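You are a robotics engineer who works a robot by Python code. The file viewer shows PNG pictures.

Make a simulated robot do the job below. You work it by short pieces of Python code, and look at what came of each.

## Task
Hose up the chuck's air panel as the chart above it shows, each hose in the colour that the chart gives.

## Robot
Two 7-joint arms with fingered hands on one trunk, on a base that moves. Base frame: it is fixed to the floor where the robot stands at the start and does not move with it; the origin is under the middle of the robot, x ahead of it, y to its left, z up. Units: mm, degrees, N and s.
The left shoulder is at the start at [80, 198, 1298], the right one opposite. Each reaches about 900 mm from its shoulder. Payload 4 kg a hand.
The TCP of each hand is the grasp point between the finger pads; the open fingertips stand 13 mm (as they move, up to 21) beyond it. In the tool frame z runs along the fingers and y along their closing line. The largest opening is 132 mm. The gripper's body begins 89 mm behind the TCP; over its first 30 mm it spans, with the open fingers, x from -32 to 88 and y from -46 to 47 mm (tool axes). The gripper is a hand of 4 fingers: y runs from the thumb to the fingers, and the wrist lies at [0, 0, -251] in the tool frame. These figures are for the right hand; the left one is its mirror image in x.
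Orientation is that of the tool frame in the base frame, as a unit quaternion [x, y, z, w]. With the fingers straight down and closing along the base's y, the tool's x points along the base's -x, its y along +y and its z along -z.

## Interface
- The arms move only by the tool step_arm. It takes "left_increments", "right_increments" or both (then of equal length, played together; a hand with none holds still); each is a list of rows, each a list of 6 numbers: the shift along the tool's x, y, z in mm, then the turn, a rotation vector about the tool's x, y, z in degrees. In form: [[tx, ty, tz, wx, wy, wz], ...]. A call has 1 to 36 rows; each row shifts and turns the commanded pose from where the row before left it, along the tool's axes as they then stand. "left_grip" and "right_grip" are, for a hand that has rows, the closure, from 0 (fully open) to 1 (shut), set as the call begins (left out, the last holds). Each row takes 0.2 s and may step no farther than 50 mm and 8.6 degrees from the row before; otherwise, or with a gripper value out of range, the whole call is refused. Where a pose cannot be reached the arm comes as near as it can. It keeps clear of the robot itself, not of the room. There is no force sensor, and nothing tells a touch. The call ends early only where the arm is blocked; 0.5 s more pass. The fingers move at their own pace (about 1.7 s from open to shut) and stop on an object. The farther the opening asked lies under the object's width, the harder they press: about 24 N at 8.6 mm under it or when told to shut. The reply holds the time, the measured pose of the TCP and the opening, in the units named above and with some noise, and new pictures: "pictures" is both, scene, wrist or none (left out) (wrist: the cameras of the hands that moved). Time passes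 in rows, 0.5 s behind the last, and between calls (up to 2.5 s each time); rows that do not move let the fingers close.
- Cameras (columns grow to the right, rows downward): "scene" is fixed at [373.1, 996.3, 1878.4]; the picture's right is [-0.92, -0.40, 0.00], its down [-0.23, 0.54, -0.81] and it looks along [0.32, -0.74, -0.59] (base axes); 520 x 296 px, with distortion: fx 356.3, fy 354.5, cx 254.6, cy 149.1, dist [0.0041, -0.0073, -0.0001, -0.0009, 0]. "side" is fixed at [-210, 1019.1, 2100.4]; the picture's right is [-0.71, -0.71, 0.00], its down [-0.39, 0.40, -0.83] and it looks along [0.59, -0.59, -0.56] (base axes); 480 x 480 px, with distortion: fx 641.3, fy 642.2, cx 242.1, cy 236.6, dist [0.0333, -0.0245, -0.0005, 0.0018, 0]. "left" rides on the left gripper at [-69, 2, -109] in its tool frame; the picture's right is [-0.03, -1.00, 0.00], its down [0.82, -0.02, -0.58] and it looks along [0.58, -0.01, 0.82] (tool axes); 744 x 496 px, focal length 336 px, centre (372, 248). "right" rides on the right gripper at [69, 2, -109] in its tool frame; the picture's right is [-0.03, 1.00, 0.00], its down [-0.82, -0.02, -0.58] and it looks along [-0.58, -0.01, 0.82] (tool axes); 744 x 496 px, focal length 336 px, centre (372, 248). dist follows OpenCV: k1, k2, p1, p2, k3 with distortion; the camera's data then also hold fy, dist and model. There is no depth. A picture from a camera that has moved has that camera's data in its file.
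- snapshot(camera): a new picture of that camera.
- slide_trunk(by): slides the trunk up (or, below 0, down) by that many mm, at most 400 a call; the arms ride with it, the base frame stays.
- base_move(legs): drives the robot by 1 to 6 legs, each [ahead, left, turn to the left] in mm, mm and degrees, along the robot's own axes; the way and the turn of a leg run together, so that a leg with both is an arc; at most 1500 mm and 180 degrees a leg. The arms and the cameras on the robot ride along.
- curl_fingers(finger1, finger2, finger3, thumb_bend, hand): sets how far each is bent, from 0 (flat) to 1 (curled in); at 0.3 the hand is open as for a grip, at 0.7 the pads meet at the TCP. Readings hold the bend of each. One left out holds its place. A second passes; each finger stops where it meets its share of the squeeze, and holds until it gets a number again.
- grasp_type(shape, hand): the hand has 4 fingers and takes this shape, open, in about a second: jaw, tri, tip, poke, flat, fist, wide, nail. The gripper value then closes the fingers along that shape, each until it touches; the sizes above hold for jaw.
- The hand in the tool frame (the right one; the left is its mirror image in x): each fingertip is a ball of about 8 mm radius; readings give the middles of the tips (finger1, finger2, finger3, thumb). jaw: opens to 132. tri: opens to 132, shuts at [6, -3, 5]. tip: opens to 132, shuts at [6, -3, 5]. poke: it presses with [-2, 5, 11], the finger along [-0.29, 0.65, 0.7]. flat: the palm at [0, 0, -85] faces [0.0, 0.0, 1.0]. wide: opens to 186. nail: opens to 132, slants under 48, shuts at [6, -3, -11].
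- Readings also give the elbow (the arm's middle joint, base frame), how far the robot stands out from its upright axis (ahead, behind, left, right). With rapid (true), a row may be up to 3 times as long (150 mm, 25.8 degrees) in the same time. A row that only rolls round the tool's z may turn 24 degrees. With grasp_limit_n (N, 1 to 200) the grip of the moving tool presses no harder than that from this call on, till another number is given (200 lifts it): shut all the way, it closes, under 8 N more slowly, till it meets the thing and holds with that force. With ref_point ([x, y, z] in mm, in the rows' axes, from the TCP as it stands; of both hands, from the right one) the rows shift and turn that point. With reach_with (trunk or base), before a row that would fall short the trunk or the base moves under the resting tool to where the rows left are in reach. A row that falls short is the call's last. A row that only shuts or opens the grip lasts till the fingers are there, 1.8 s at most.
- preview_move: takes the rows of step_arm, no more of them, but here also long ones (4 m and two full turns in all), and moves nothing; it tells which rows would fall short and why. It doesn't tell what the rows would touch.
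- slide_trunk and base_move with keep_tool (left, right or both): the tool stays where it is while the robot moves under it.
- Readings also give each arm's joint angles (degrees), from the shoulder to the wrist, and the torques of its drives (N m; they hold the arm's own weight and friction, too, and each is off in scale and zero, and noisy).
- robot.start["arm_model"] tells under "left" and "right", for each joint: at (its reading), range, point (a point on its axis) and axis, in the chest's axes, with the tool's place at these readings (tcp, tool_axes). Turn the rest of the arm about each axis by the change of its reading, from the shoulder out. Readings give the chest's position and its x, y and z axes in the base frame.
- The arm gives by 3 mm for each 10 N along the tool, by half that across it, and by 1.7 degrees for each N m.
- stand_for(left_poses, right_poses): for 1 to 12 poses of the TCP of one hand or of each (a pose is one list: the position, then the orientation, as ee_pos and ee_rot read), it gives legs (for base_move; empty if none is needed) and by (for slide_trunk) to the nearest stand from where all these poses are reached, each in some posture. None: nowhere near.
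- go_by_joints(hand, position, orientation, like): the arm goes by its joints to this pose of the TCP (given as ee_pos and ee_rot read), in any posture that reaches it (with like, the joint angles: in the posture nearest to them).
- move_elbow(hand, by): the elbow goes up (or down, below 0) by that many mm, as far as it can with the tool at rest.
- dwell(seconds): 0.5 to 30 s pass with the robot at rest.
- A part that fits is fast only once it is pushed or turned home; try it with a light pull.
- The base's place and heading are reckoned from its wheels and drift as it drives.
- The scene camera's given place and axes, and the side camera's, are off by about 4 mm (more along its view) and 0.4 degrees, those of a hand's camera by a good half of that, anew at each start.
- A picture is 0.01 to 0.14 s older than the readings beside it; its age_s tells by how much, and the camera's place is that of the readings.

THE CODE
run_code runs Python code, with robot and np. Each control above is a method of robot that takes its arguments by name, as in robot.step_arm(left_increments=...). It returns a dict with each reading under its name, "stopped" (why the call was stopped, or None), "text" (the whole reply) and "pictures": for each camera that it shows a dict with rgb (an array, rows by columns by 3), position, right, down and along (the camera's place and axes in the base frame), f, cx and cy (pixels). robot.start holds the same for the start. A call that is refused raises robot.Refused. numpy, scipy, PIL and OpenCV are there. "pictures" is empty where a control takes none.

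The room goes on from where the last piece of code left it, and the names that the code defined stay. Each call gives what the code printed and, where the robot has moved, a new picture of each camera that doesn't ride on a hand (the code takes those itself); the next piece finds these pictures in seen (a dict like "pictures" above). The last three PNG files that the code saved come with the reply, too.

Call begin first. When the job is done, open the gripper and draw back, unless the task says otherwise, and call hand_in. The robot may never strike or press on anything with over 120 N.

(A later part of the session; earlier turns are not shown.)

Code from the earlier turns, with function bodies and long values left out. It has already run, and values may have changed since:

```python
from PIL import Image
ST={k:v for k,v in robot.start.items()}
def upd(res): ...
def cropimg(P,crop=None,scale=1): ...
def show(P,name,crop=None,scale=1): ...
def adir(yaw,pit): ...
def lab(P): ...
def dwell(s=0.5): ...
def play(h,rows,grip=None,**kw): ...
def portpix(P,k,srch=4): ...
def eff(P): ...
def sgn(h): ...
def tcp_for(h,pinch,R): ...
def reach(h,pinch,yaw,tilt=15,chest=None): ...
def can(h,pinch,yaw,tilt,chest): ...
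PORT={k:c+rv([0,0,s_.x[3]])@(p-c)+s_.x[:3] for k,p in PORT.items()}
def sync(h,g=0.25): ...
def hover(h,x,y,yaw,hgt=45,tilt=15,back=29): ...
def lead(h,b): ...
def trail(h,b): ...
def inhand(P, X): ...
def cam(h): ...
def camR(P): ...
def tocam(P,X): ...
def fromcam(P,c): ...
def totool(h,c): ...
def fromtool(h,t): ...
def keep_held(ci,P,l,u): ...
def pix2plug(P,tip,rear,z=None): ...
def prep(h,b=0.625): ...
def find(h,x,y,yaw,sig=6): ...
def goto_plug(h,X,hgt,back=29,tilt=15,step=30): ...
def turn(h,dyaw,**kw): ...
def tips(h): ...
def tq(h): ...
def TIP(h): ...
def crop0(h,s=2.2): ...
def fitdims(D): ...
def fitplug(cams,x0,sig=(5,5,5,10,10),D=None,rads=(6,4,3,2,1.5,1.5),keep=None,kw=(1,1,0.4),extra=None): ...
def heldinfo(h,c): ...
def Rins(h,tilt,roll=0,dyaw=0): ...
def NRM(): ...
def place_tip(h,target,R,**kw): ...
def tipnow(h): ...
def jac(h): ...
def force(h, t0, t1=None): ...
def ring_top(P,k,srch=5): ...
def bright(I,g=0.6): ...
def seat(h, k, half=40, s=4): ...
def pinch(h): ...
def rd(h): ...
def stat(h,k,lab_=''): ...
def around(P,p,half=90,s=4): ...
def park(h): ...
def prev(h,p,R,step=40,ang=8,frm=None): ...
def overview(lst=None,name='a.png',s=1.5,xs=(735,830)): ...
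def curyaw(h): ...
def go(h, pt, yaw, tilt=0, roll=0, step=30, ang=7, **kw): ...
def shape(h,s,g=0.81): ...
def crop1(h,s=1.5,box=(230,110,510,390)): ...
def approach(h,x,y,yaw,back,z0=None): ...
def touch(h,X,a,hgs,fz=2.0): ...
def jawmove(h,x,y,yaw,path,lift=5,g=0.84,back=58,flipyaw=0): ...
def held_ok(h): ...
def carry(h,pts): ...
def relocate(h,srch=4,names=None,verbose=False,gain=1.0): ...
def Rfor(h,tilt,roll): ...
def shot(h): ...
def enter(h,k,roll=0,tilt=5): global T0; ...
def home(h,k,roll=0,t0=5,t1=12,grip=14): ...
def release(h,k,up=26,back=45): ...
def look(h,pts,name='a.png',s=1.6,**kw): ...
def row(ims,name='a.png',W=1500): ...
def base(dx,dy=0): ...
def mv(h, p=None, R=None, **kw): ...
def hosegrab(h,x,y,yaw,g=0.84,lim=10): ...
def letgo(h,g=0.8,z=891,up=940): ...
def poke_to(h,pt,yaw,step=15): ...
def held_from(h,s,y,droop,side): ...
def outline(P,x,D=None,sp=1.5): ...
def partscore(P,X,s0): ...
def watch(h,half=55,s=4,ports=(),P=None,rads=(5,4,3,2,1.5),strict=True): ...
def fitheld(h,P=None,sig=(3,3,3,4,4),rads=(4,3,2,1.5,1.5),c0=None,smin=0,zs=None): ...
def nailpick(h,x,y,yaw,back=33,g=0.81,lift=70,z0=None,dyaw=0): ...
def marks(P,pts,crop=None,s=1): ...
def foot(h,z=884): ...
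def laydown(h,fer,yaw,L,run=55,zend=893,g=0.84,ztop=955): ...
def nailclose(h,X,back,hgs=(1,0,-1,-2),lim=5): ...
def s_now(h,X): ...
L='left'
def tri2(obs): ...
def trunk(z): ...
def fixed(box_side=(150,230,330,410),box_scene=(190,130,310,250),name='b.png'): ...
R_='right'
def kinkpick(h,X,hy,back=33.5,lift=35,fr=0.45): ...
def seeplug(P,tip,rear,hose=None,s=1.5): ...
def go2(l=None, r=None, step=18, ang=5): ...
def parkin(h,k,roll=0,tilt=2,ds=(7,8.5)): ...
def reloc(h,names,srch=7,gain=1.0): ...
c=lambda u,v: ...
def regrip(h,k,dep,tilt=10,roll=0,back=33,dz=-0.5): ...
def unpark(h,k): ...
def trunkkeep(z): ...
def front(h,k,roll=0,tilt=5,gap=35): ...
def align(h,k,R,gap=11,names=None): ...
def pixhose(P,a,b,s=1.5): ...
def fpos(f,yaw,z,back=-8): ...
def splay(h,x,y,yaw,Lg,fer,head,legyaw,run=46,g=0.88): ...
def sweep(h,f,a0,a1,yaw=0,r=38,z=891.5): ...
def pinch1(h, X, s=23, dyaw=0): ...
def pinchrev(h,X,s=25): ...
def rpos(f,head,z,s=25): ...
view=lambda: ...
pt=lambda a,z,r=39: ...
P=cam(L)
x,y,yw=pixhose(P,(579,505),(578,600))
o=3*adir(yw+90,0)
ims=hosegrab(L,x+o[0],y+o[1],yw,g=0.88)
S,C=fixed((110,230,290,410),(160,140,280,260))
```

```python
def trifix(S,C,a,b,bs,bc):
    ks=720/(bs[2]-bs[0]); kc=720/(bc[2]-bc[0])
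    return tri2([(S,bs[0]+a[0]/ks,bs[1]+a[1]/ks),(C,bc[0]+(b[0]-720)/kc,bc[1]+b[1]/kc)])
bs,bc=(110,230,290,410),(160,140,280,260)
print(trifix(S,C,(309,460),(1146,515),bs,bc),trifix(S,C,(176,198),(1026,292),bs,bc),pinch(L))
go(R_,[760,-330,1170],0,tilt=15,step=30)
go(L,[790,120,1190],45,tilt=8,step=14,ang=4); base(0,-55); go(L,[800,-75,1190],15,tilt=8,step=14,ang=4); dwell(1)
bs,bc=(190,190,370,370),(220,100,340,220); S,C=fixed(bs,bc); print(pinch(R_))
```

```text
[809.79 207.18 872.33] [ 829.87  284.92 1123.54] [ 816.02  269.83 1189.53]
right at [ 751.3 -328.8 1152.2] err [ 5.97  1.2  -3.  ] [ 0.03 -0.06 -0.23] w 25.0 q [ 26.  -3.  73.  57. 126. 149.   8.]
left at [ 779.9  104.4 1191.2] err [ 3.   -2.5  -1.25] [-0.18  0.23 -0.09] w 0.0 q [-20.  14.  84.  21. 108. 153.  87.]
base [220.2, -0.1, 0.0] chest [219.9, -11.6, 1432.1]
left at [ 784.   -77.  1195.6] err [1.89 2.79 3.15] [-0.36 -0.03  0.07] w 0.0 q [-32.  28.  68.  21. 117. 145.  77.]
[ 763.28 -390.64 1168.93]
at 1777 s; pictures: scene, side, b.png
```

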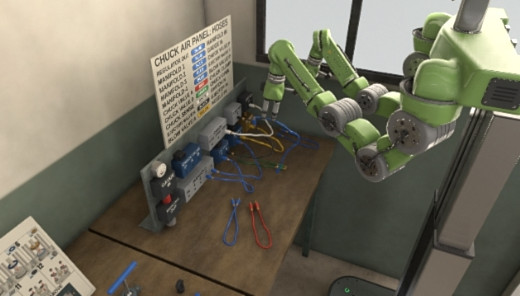

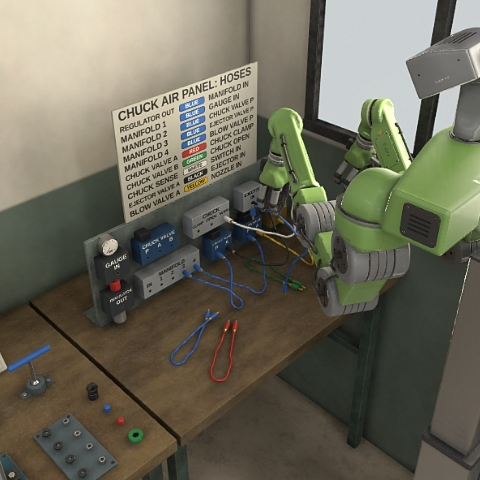

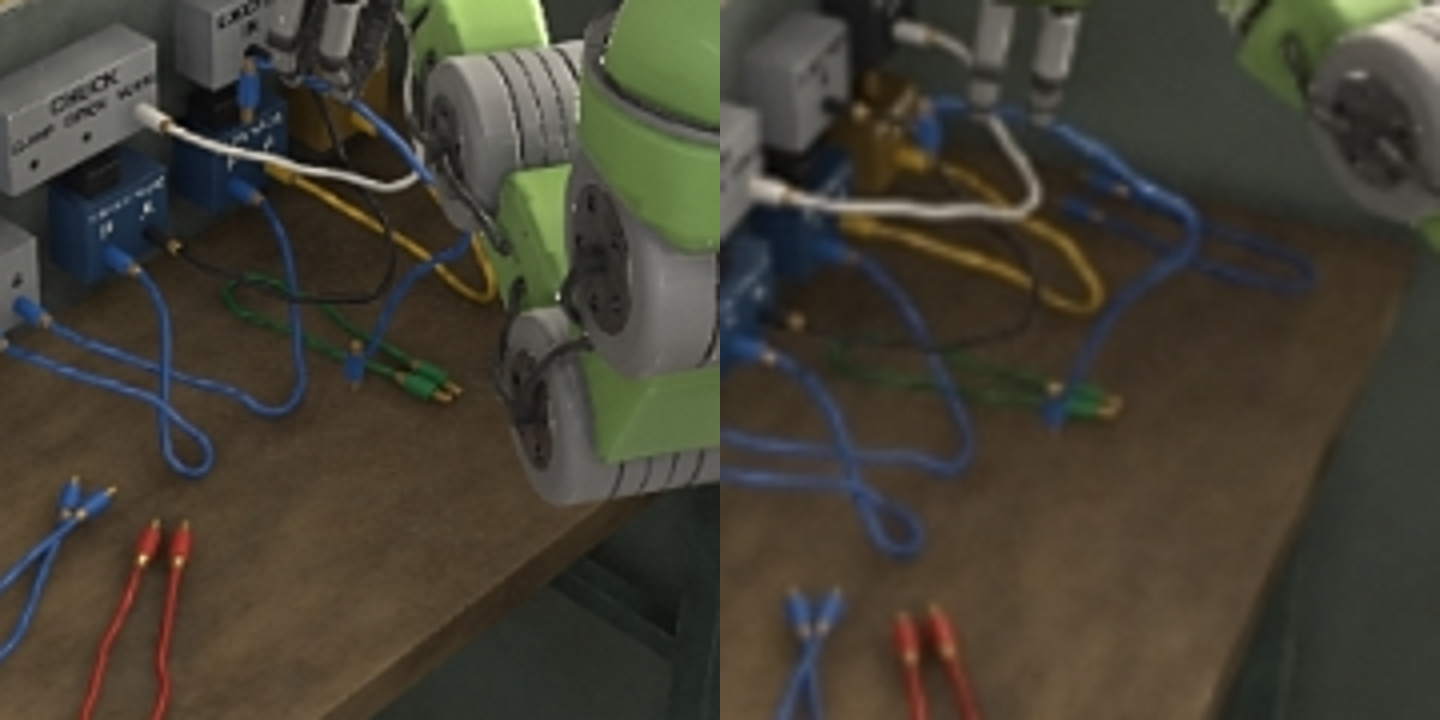

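```python
print(trifix(S,C,(355,388),(1053,432),bs,bc))
def vw():
    S=robot.snapshot(camera='scene')['pictures']['scene']; return [Image.fromarray(S['rgb']).crop((235,135,325,225)).resize((450,450),Image.BICUBIC)]
ims=[]
for w in [(805,-85,1150,15,8),(805,-10,1135,15,5),(775,0,1040,20,0),(755,0,960,22,0)]:
    go(L,w[:3],w[3],tilt=w[4],step=10,ang=4); ims+=vw()
row(ims,W=1800); show(cam(L),'b.png',scale=1.5)
```

```text
[750.51 -95.76 929.1 ]
left at [ 789.9  -86.9 1152.5] err [2.79 2.89 0.05] [-0.24 -0.01 -0.04] w 0.0 q [-32.  27.  60.  27. 121. 139.  82.]
left at [ 788.6  -11.8 1139.9] err [1.34 2.95 1.49] [ 0.38 -0.04  0.09] w 0.0 q [-24.  18.  69.  28. 120. 143.  72.]
at 1789 s; pictures: scene, side, a.png, b.png
```

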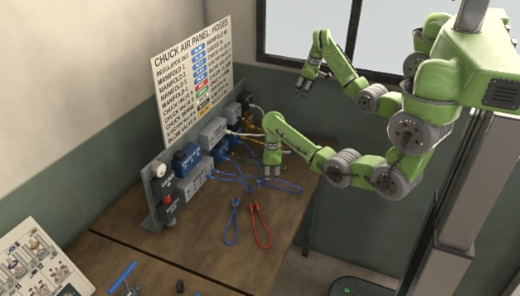

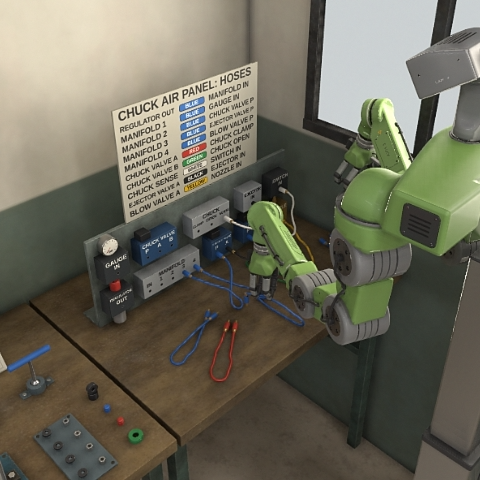

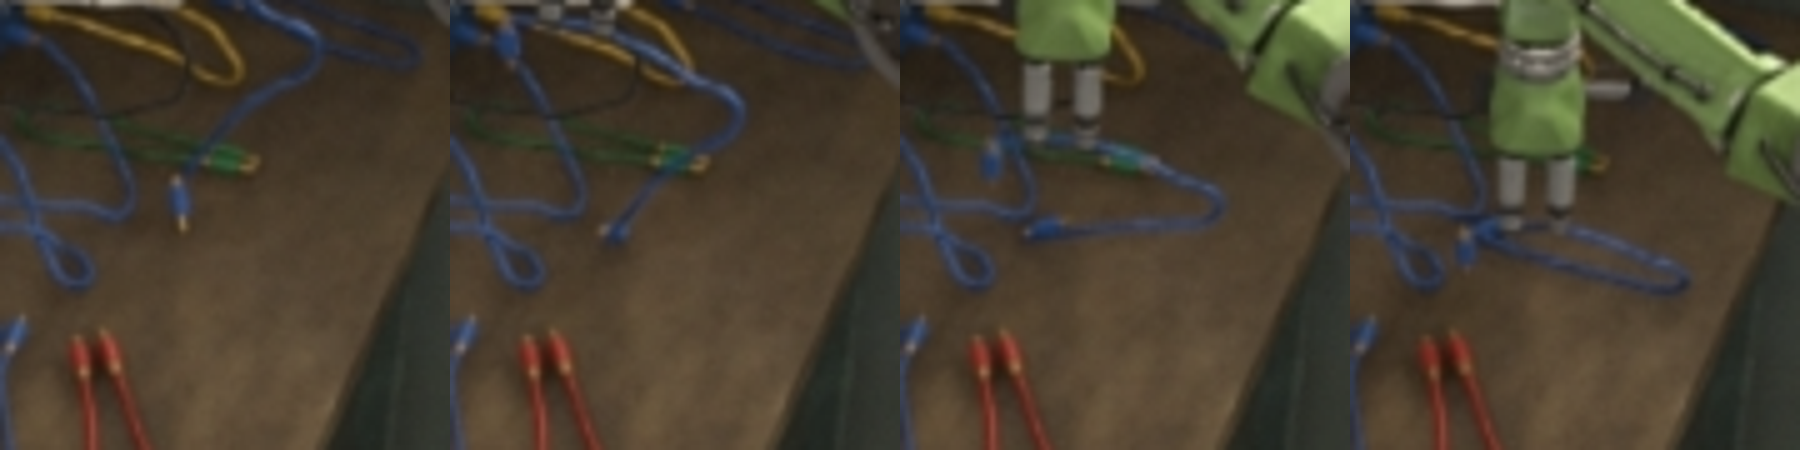

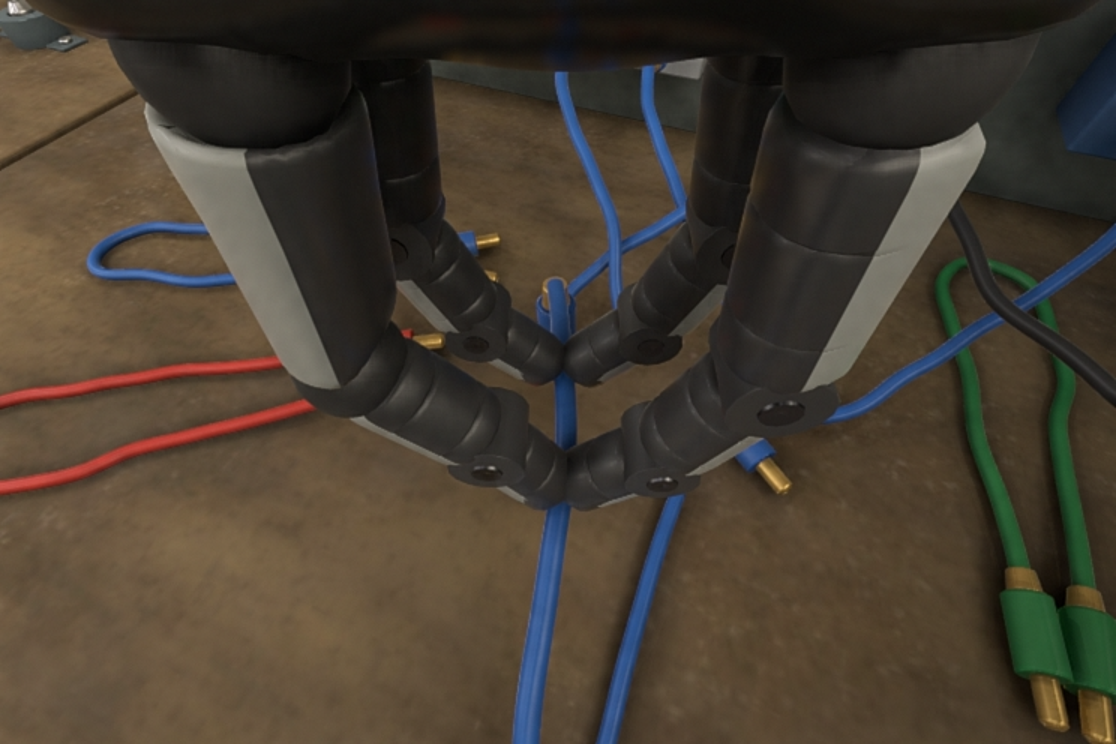

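```python
ims=[]
for w in [(752,8,932,24),(715,-5,905,25),(682,-18,893,25)]:
    go(L,w[:3],w[3],step=8,ang=4); ims.append(cropimg(cam(L),(150,80,650,496),1.1))
row(ims,W=1700)
```

```text
at 1796 s; pictures: scene, side, a.png
```

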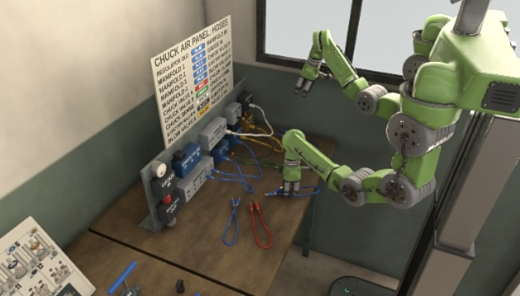

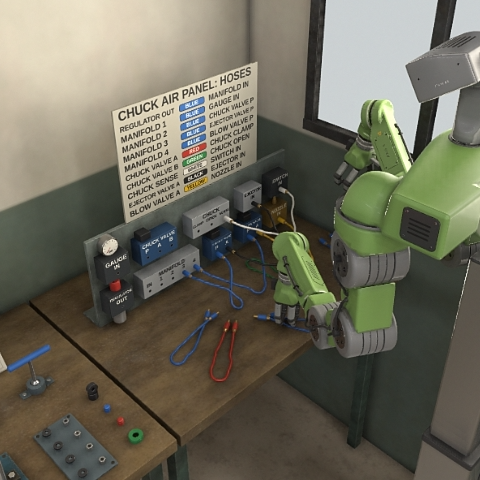

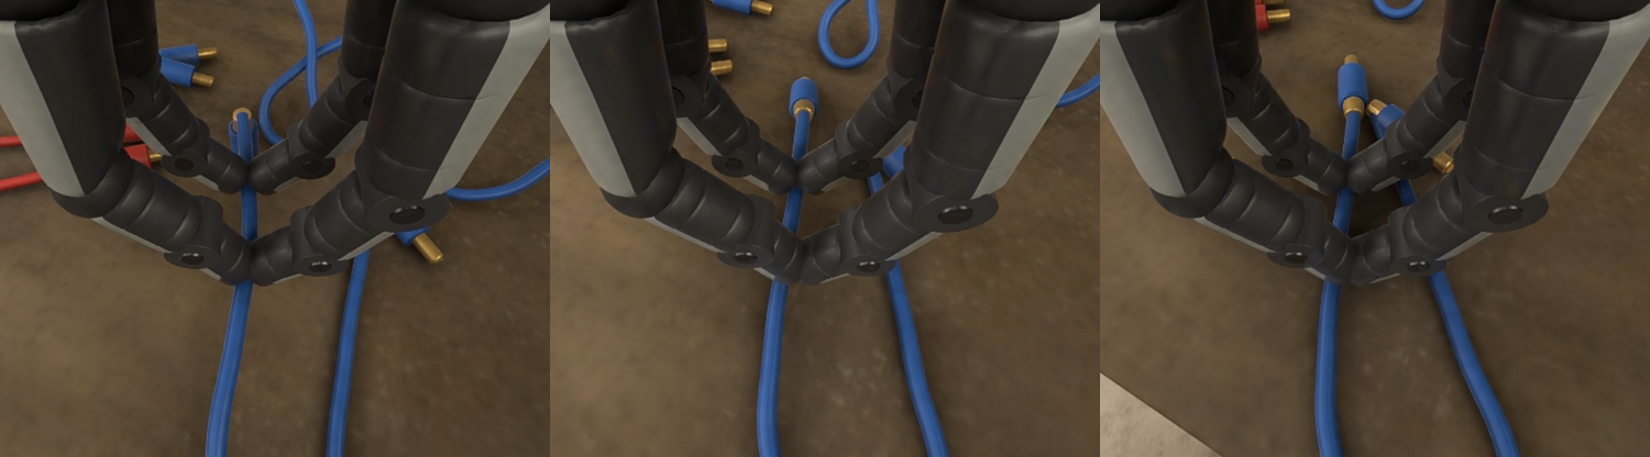

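```python
go(L,[676,2,892],30,step=6); play(L,[[0]*6],grip=0.84,grasp_limit_n=20); go(L,[676,2,950],30,step=12); trunk(1390)
cams=look(L,[(680,-25,960,20)],name=None); P=cams[0]; show(P,'a.png',scale=1.5)
```

```text
chest [218.2, -5.2, 1390.4]
at 1804 s; pictures: scene, side, a.png
```

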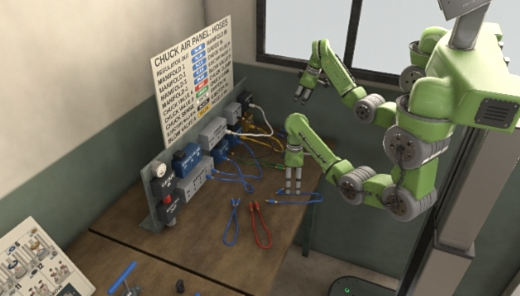

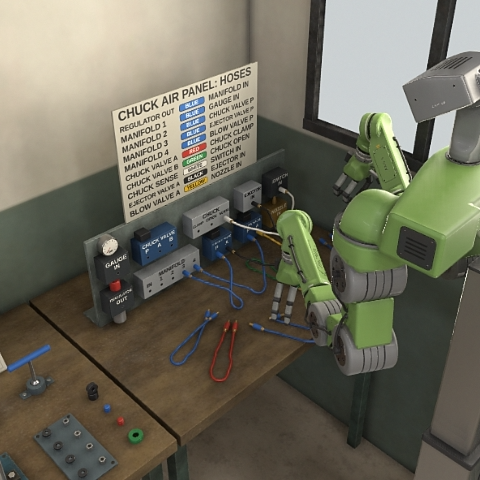

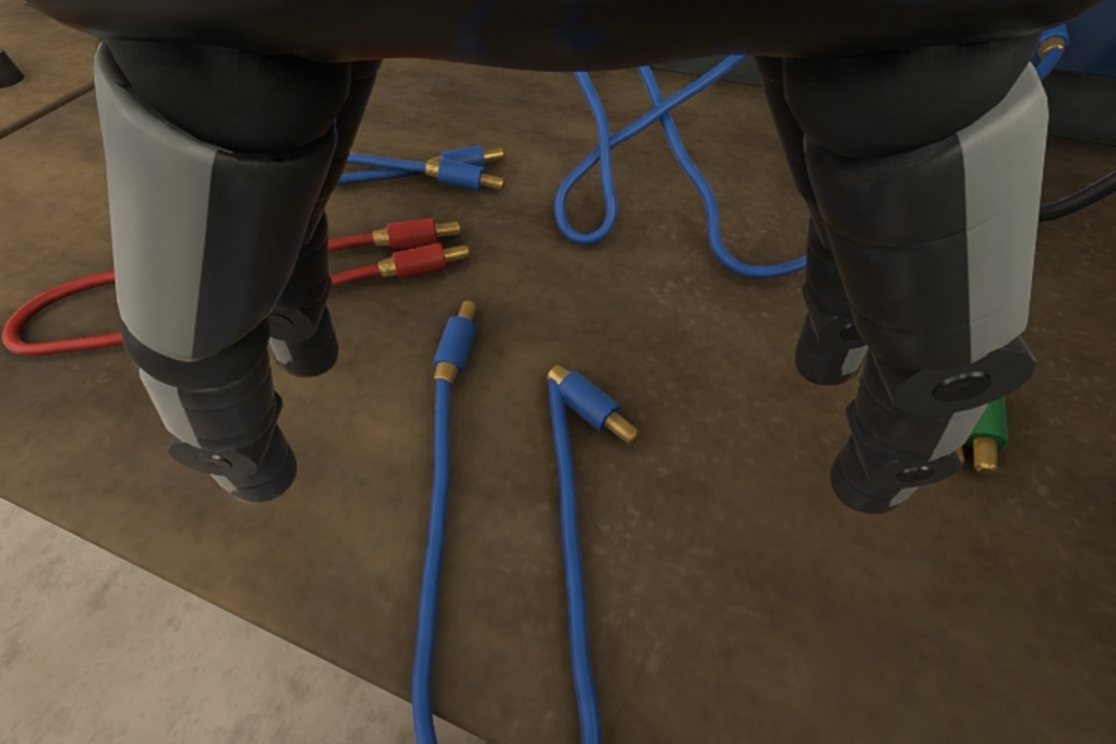

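```python
Xr,hr=seeplug(P,(632,437),(552,371),(565,480)); Xl,hl=seeplug(P,(469,304),(443,379),(438,470))
upd(robot.grasp_type(shape='poke',hand=L)); f=Xr[:3]-47.5*adir(Xr[3],0); print(f)
a0=(Xr[3]+(hr-180))/2; ims=sweep(L,f,a0,-57,yaw=20,r=40); row(ims,'b.png')
cams=look(L,[(690,-20,960,20)],name=None); P=cams[0]; show(P,'a.png',scale=1.5)
```

```text
plug [ 700.61  -48.37  887.   -113.37    0.02] q 0.87 hose 26.94317827702567
plug [743.01  49.58 887.    12.22   0.02] q 0.83 hose 26.199588860232325
[719.45  -4.77 887.  ]
at 1815 s; pictures: scene, side, b.png, a.png
```

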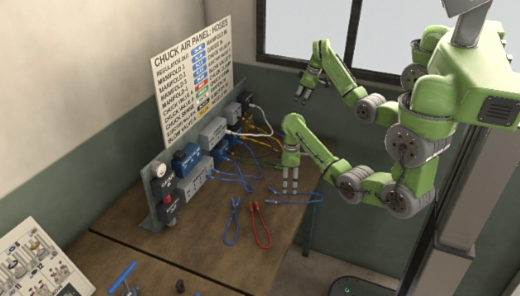

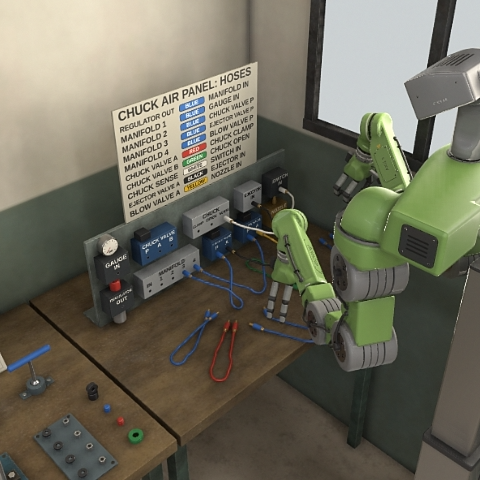

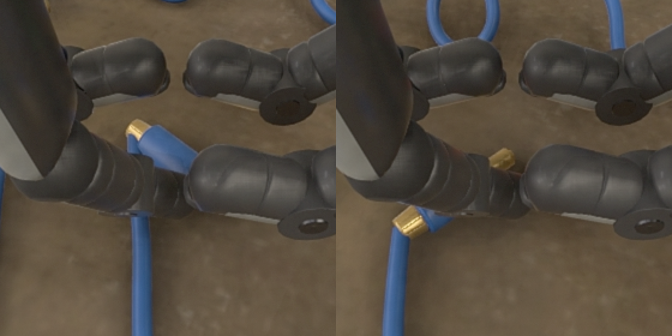

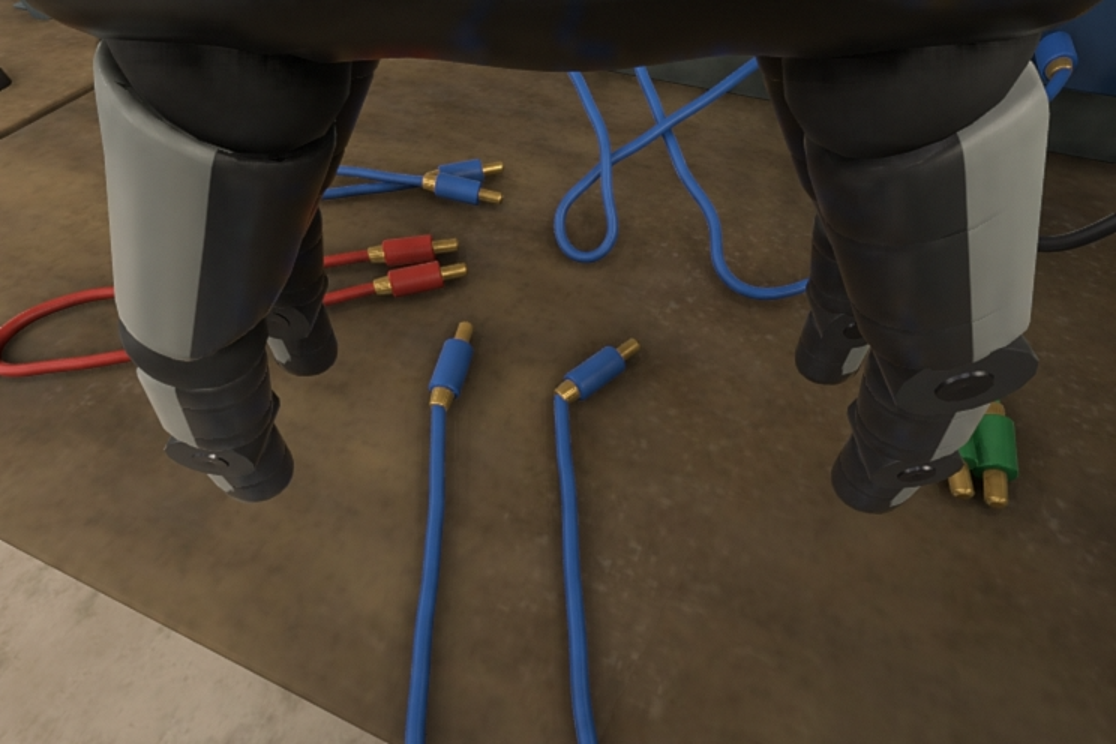

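```python
Xr,hr=seeplug(P,(635,343),(560,396),(567,490)); Xl,hl=seeplug(P,(466,325),(439,404),(435,490))
shape(L,'nail',0.79); go(L,[705,42,945],20,step=25)
ims=kinkpick(L,Xl,hl,back=34.5,lift=30); row(ims,'b.png'); print(pinch(L))
go(L,[674,100,922],44,roll=-25,step=6,ang=3); held_ok(L)
go(R_,[720,-250,1100],0,tilt=10,step=30); go(R_,[710,-100,1020],0,step=30); shape(R_,'nail',0.72); go(R_,[715,-35,970],-5,step=20); P=cam(R_); show(P,'a.png',scale=1.5)
```

```text
plug [760.04 -30.02 887.   -28.47  -0.01] q 0.81 hose 25.796115725167706
plug [741.24  49.65 887.    12.23   0.02] q 0.84 hose 26.987215041736256
left at [690.1  38.8 931.9] err [ 2.01  2.96 -2.6 ] [-0.17  0.32 -0.08] w 29.0 q [-22.  -9.  55.  60. 130. 134.  81.]
plug [743.28  49.75 887.04  12.12   0.04] q 0.79 kink -15 yaw 20
down at -1 [np.float64(0.2), np.float64(-0.1), np.float64(-4.8)]
held q 0.89 s 33.0 y -0.7 z -9.6 droop 0.4 side 1.3
held q 0.95 s 33.1 y -0.7 z -9.2 droop -1.2 side 1.0
[  8.6  12.3 -12.7 -10.8]
[709.51  43.   916.  ]
Traceback (most recent call last):
  File "code206", line 5, in <module>
    go(R_,[720,-250,1100],0,tilt=10,step=30); go(R_,[710,-100,1020],0,step=30); shape(R_,'nail',0.72); go(R_,[715,-35,970],-5,step=20); P=cam(R_); show(P,'a.png',scale=1.5)
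    ~~^^^^^^^^^^^^^^^^^^^^^^^^^^^^^^^^^^^^^^
  File "code59", line 11, in go
    mv(h,tcp_for(h,c0+(pt-c0)*f,R),R,step=step,ang=ang,**kw)
    ~~^^^^^^^^^^^^^^^^^^^^^^^^^^^^^^^^^^^^^^^^^^^^^^^^^^^^^^
  File "code72", line 15, in mv
    if out and d<372 and d<np.linalg.norm(w0-sh): raise RuntimeError('too near the trunk: wrist %.0f from shoulder'%d)
                                                  ^^^^^^^^^^^^^^^^^^^^^^^^^^^^^^^^^^^^^^^^^^^^^^^^^^^^^^^^^^^^^^^^^^^^
RuntimeError: too near the trunk: wrist 369 from shoulder
at 1830 s; pictures: scene, side, c.png, b.png
```

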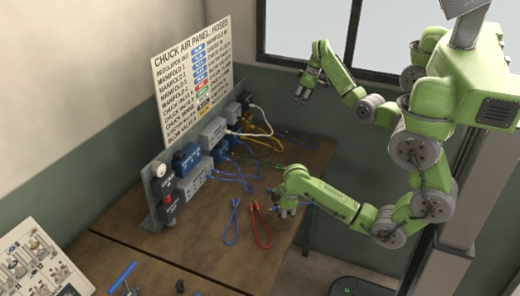

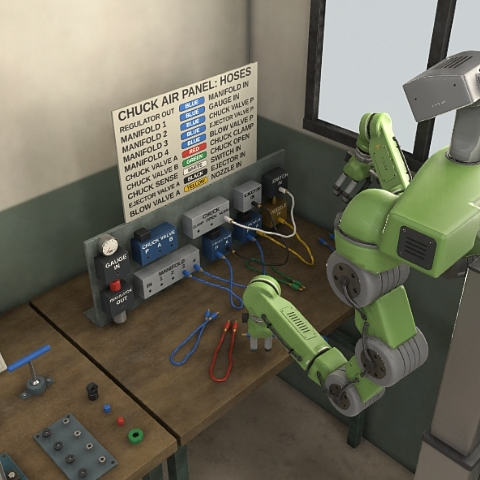

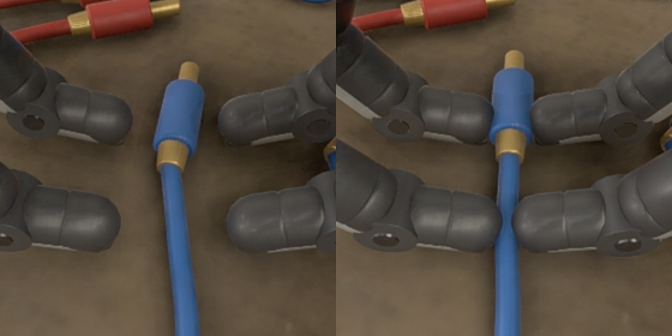

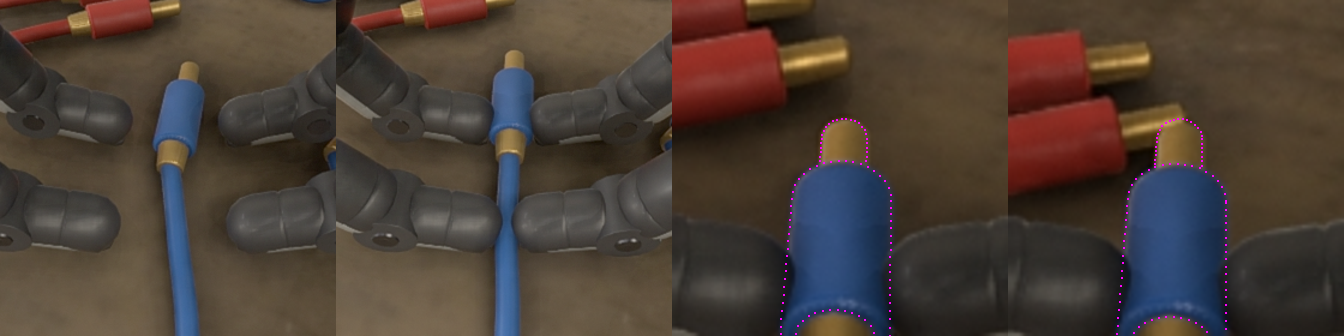

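```python
go(R_,[765,-210,1110],0,tilt=5,step=30); go(R_,[730,-90,1050],0,step=30); go(R_,[715,-80,1010],0,step=30); shape(R_,'nail',0.72); go(R_,[715,-30,970],-5,step=20); P=cam(R_); show(P,'a.png',scale=1.5)
```

```text
right at [ 754.2 -211.1 1101.3] err [ 6.22 -1.1   3.33] [0.11 0.07 0.12] w 25.0 q [  2.  -6.  81.  46. 111. 159.  19.]
right at [697.6 -24.8 959.3] err [ 0.53  3.63 -0.2 ] [-0.35 -0.21 -0.04] w 35.9 q [-24.  -8.  60.  56. 127. 138.  66.]
at 1836 s; pictures: scene, side, a.png
```

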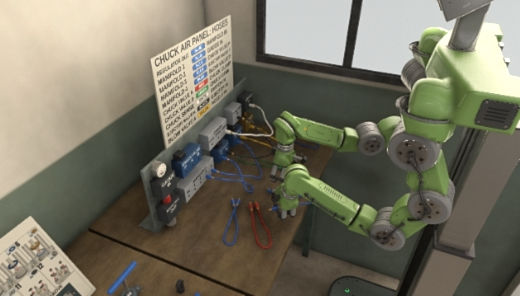

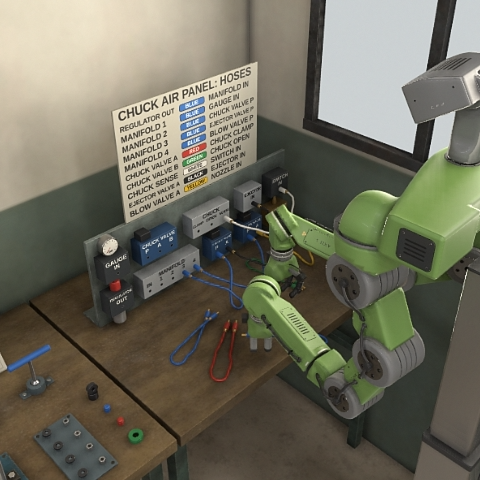

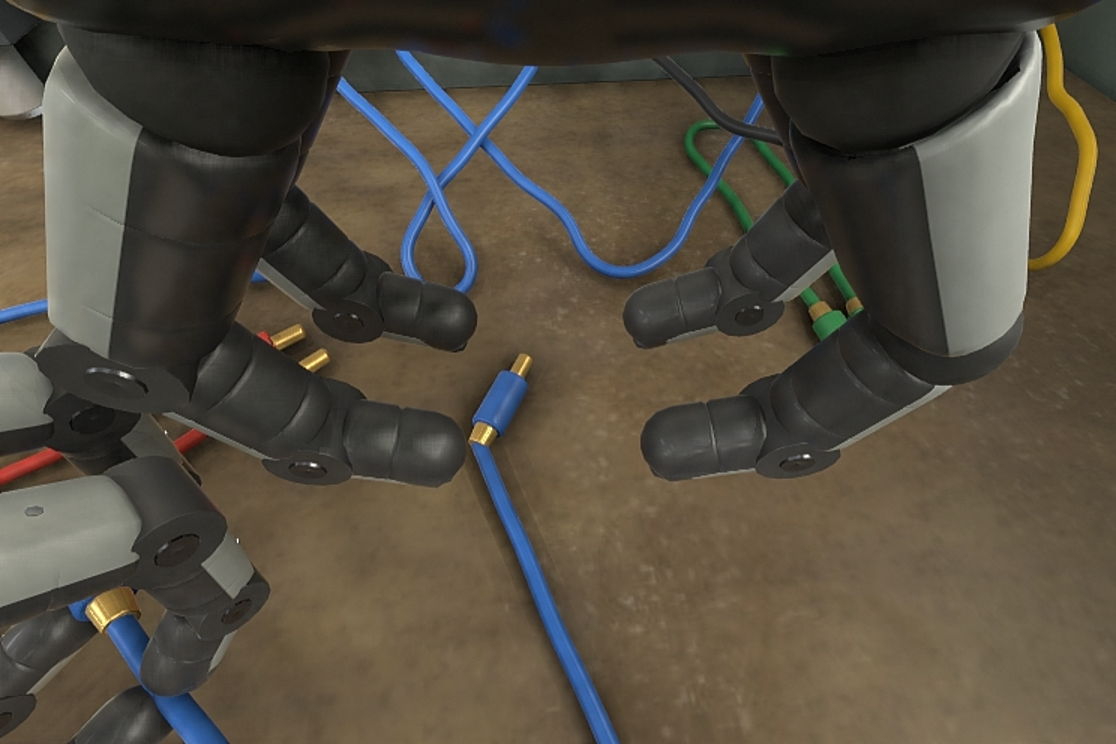

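```python
X,hy=seeplug(P,(525,357),(478,443),(510,520))
go(L,[667,112,922],46,roll=-27,step=4,ang=3); P=cam(R_); X2,q=fitplug([P],X,sig=(8,8,0.2,8,0.5),rads=(10,8,6,4,3,2,1.5)); print(X2,q); show(P,'a.png',scale=1.5)
```

```text
plug [765.56 -22.75 887.   -28.61  -0.01] q 0.87 hose 19.7238833146243
[769.02 -18.24 887.01 -28.65  -0.  ] 0.8597169274869173
at 1838 s; pictures: scene, side, a.png
```

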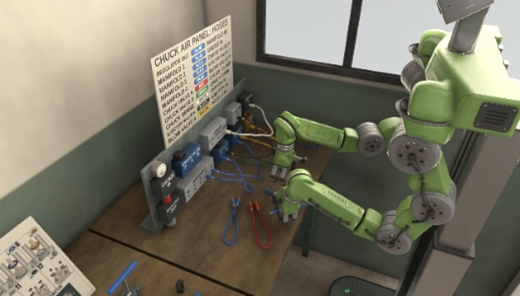

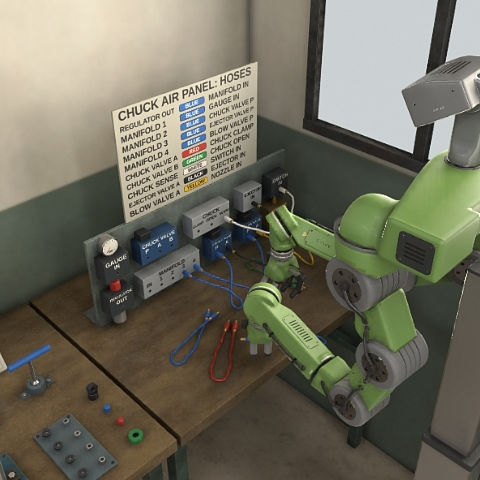

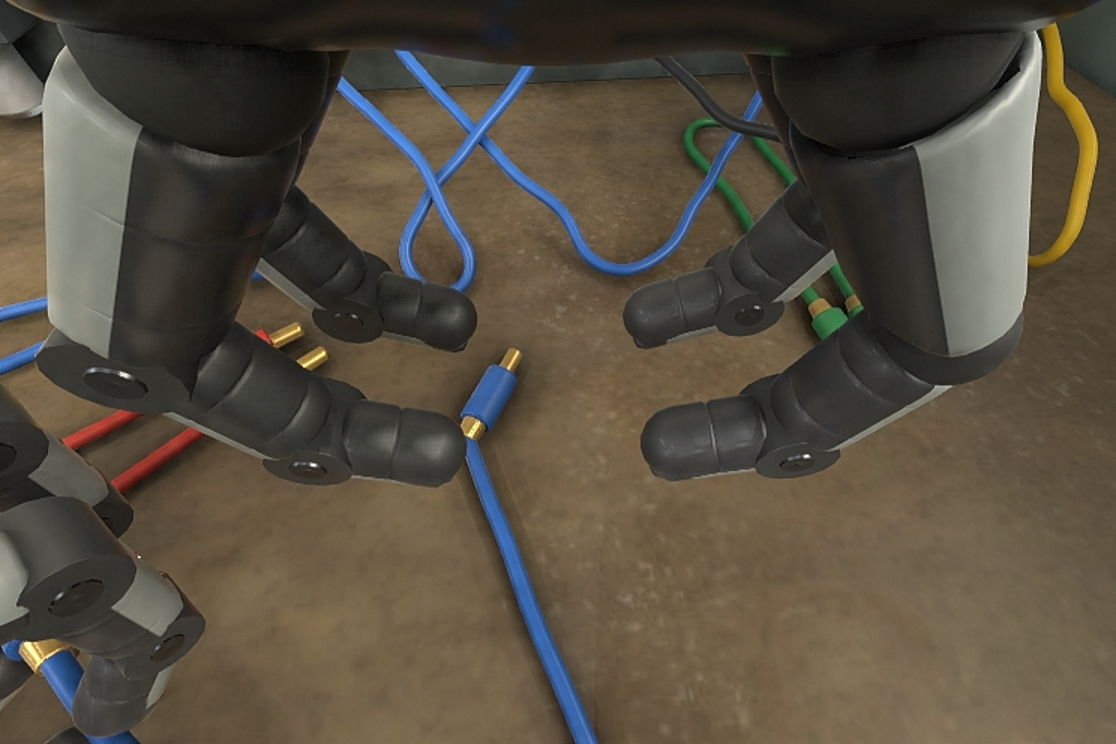

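```python
ims=kinkpick(R_,X2,hy,back=34.5); row(ims); held_ok(L)
go2((720,100,1020,15),(740,-80,1020,-10)); held_ok(L); held_ok(R_); row([watch(L,56,3),watch(R_,56,3)],'b.png')
```

```text
plug [766.78 -17.42 887.01 -28.93   0.05] q 0.84 kink -48 yaw -2
down at -1 [np.float64(0.3), np.float64(-1.7), np.float64(-3.1)]
held q 0.90 s 34.7 y 0.1 z -10.7 droop -0.3 side 3.1
held q 0.89 s 35.1 y 0.1 z -10.4 droop -0.1 side 3.1
[  7.6  12.7 -12.6 -11.3]
held q 0.97 s 32.5 y -0.5 z -9.1 droop 1.4 side 1.6
held q 0.88 s 35.2 y 0.0 z -10.1 droop -0.4 side 3.3
at 1848 s; pictures: scene, side, c.png, a.png, b.png
```

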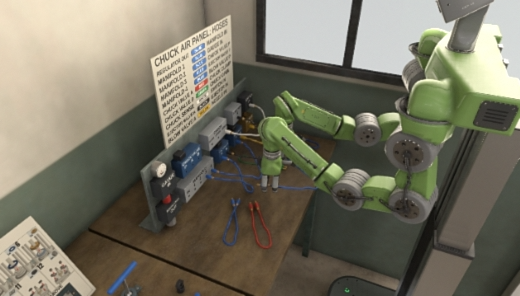

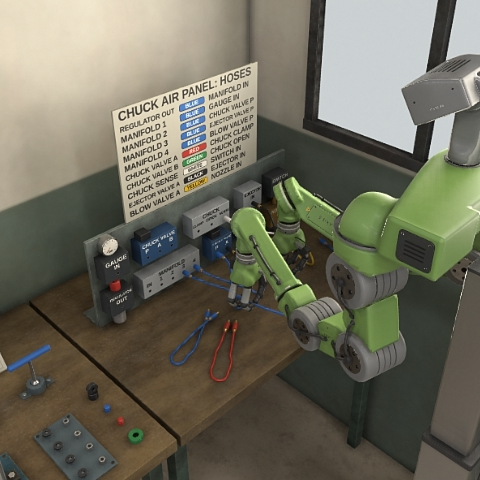

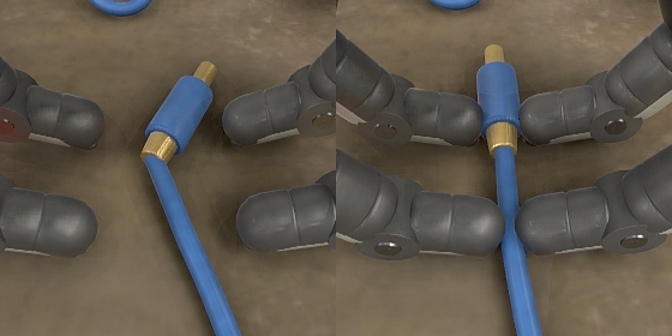

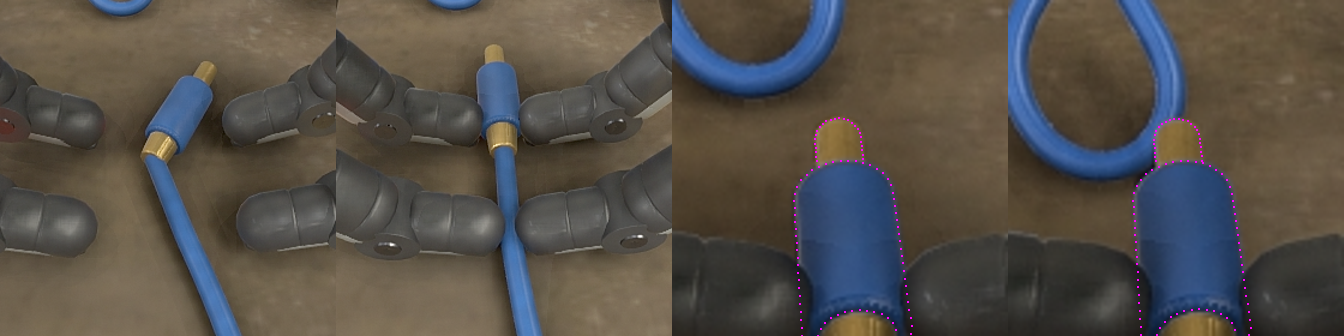

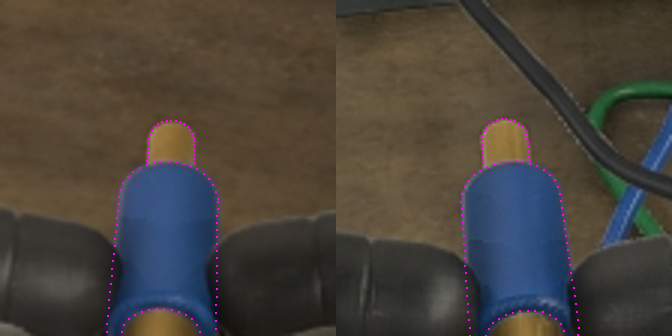

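```python
import inspect
print(ST['robot x, y, heading'], ST['chest position'], pinch(L), pinch(R_))
S,C=fixed(box_side=(100,160,380,440),box_scene=(170,90,340,260))
a=cam(L); b=cam(R_)
row([Image.fromarray(a['rgb']),Image.fromarray(b['rgb'])],'a.png')
print({k:np.round(v,1).tolist() for k,v in PORT.items()}, NRM())
```

```text
[220.1, 0.3, 0.1] [219.3, -3.4, 1385.1] [ 720.31  100.24 1020.26] [ 739.97  -80.2  1020.4 ]
{'BA': [981.8, -235.7, 954.8], 'BP': [982.1, -193.7, 954.8], 'CA': [985.2, 154.4, 1069.7], 'CB': [984.7, 112.4, 1069.9], 'CL': [984.1, 11.4, 1069.7], 'CP': [985.7, 196.3, 1069.6], 'EA': [983.0, -100.7, 954.7], 'EJ': [982.2, -213.7, 1069.7], 'EP': [983.4, -58.7, 954.7], 'GA': [986.5, 296.3, 1069.6], 'M1': [985.3, 159.3, 954.7], 'M2': [984.9, 117.4, 954.7], 'M3': [984.5, 75.4, 954.7], 'M4': [984.2, 33.4, 954.7], 'MI': [985.6, 201.3, 954.7], 'NZ': [980.9, -338.8, 954.8], 'OP': [983.7, -40.6, 1069.7], 'RG': [986.3, 296.1, 954.8], 'SE': [983.2, -92.7, 1069.7], 'SW': [981.0, -338.7, 1069.8]} [ 1.   -0.01  0.  ]
at 1848 s; pictures: b.png, a.png
```

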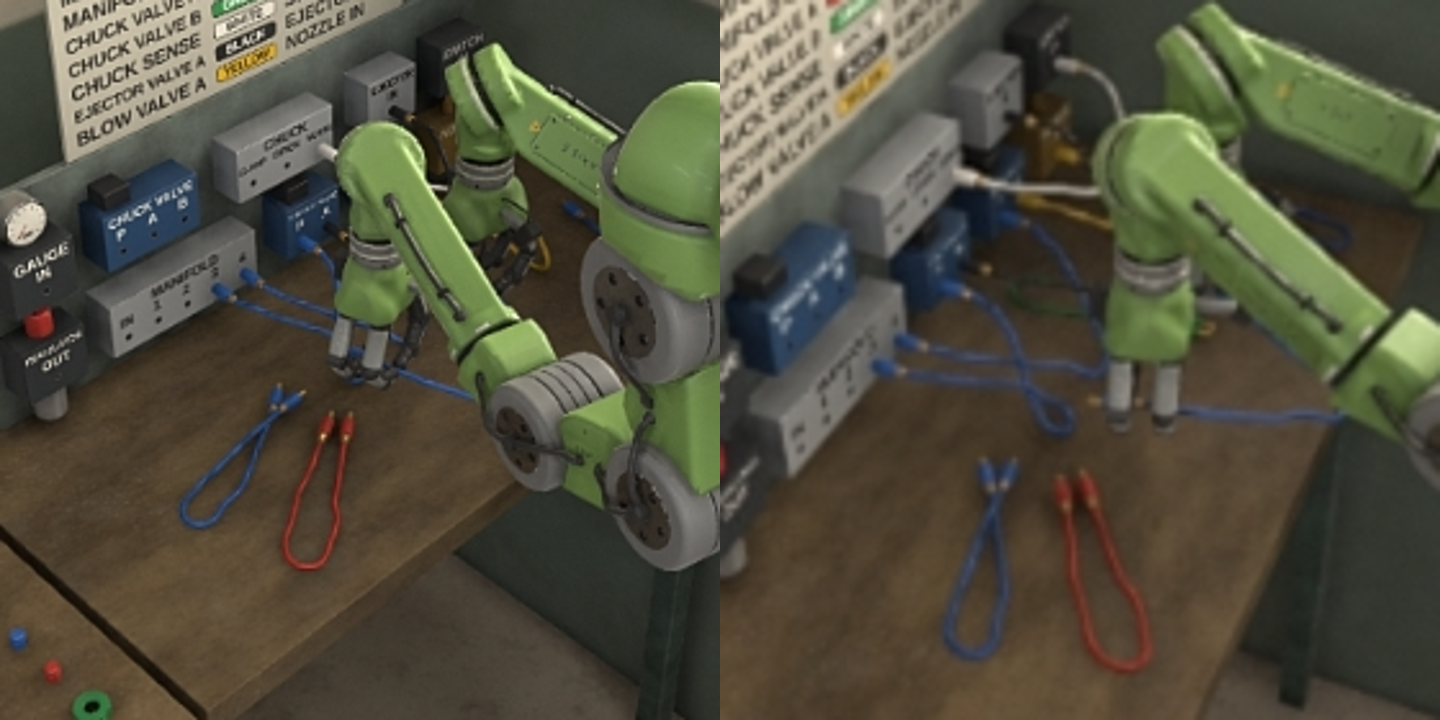

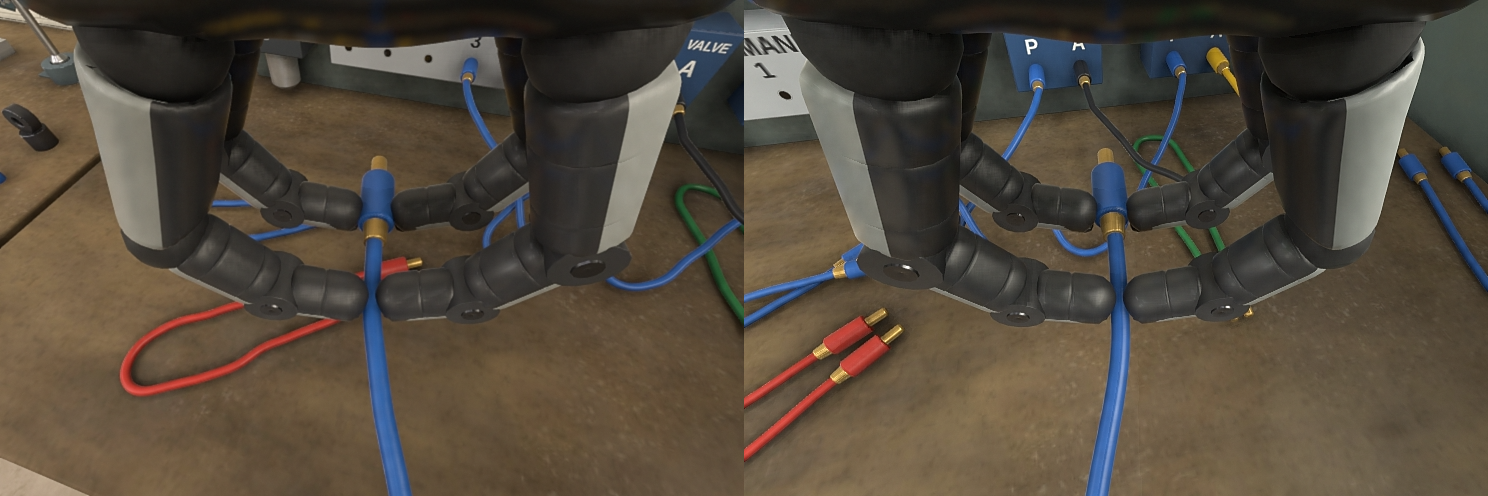

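```python
base(92,80)
held_ok(L); held_ok(R_)
go2(l=(860,150,1000,0,5,-12), r=(850,-10,1040,0,2,5))
held_ok(L); held_ok(R_)
trunkkeep(1360)
ims=[watch(L,56,3),watch(R_,56,3)]
row(ims,'c.png')
S,C=fixed(box_side=(100,160,380,440),box_scene=(170,90,340,260))
```

```text
base [304.2, 73.4, 0.4] chest [310.0, 77.2, 1386.6]
left [ 0.4 -0.2  0.2]
right [ 1.3 -1.1  2.3]
chest [309.3, 76.9, 1367.1] None
held q 0.96 s 32.2 y -0.6 z -9.3 droop 2.3 side 2.0
held q 0.89 s 35.0 y -0.0 z -10.3 droop -0.1 side 3.4
at 1857 s; pictures: scene, side, c.png, b.png
```

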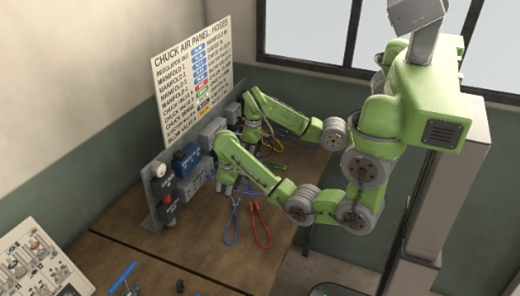

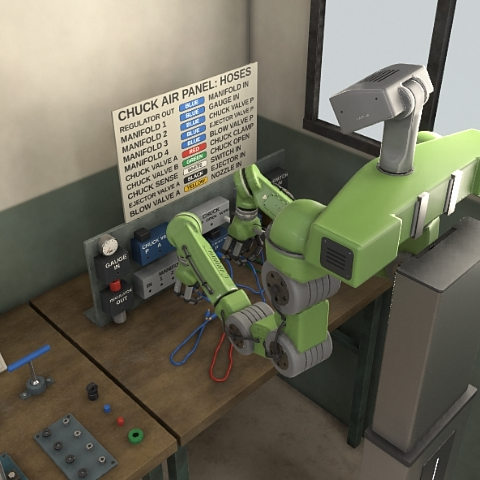

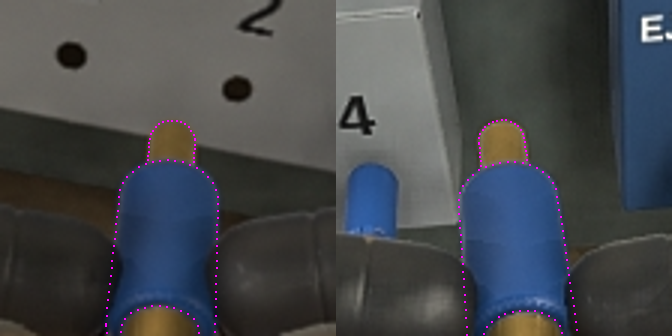

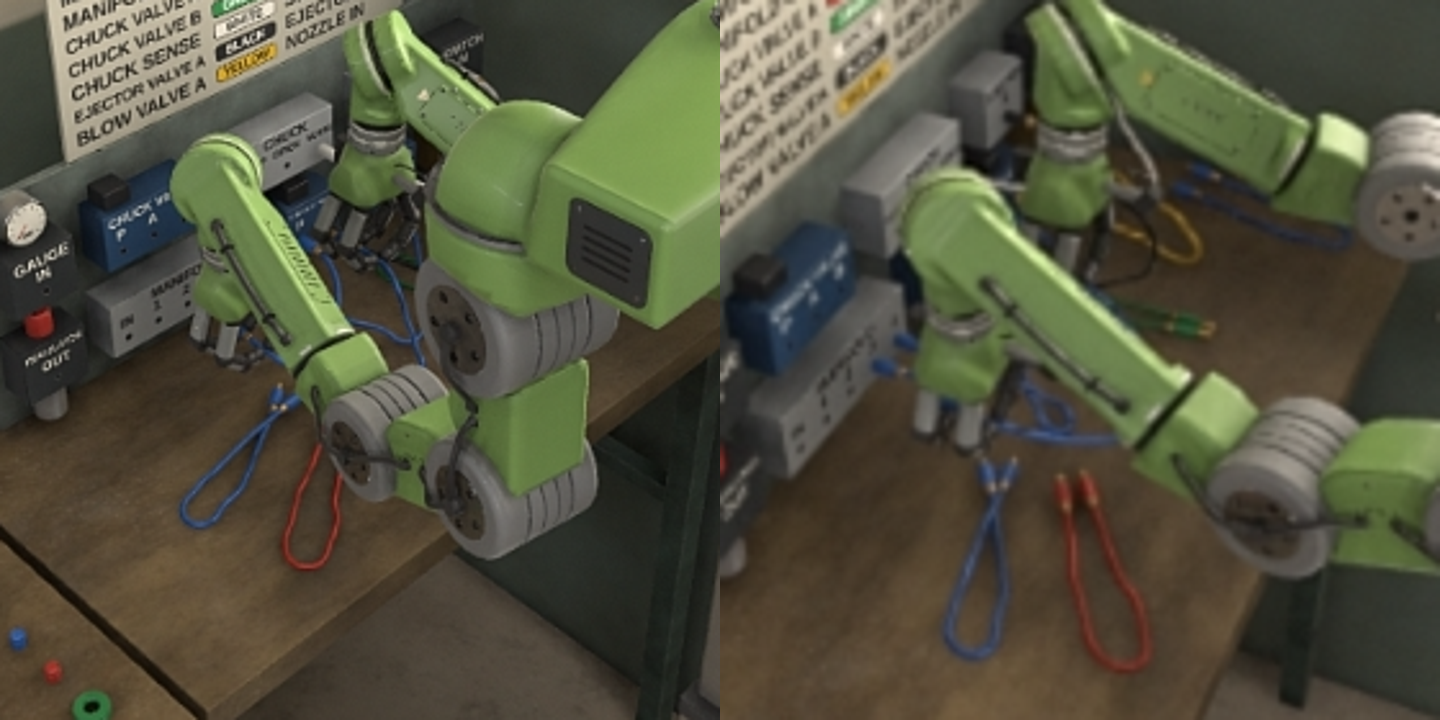

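```python
go2(l=(895,125,970,0,5,-20), r=(850,-20,1040,0,2,8))
im=front(L,'M2',-20,5)
row([im,crop1(L,1.2)],'c.png')
```

```text
ports 1 shift [-1.5  -5.37 -0.  ]
held q 0.98 s 32.1 y -0.6 z -9.2 droop 1.8 side 1.9
align M2 [([-0.4, 0.6, -0.8], 2), ([0.4, 0.1, 0.8], 2), ([-0.6, -0.1, -0.2], 2)]
held q 0.97 s 32.4 y -0.6 z -8.9 droop 1.9 side 1.8
tip moved in hand [ 0.27 -0.01  0.48]
at 1861 s; pictures: scene, side, c.png
```

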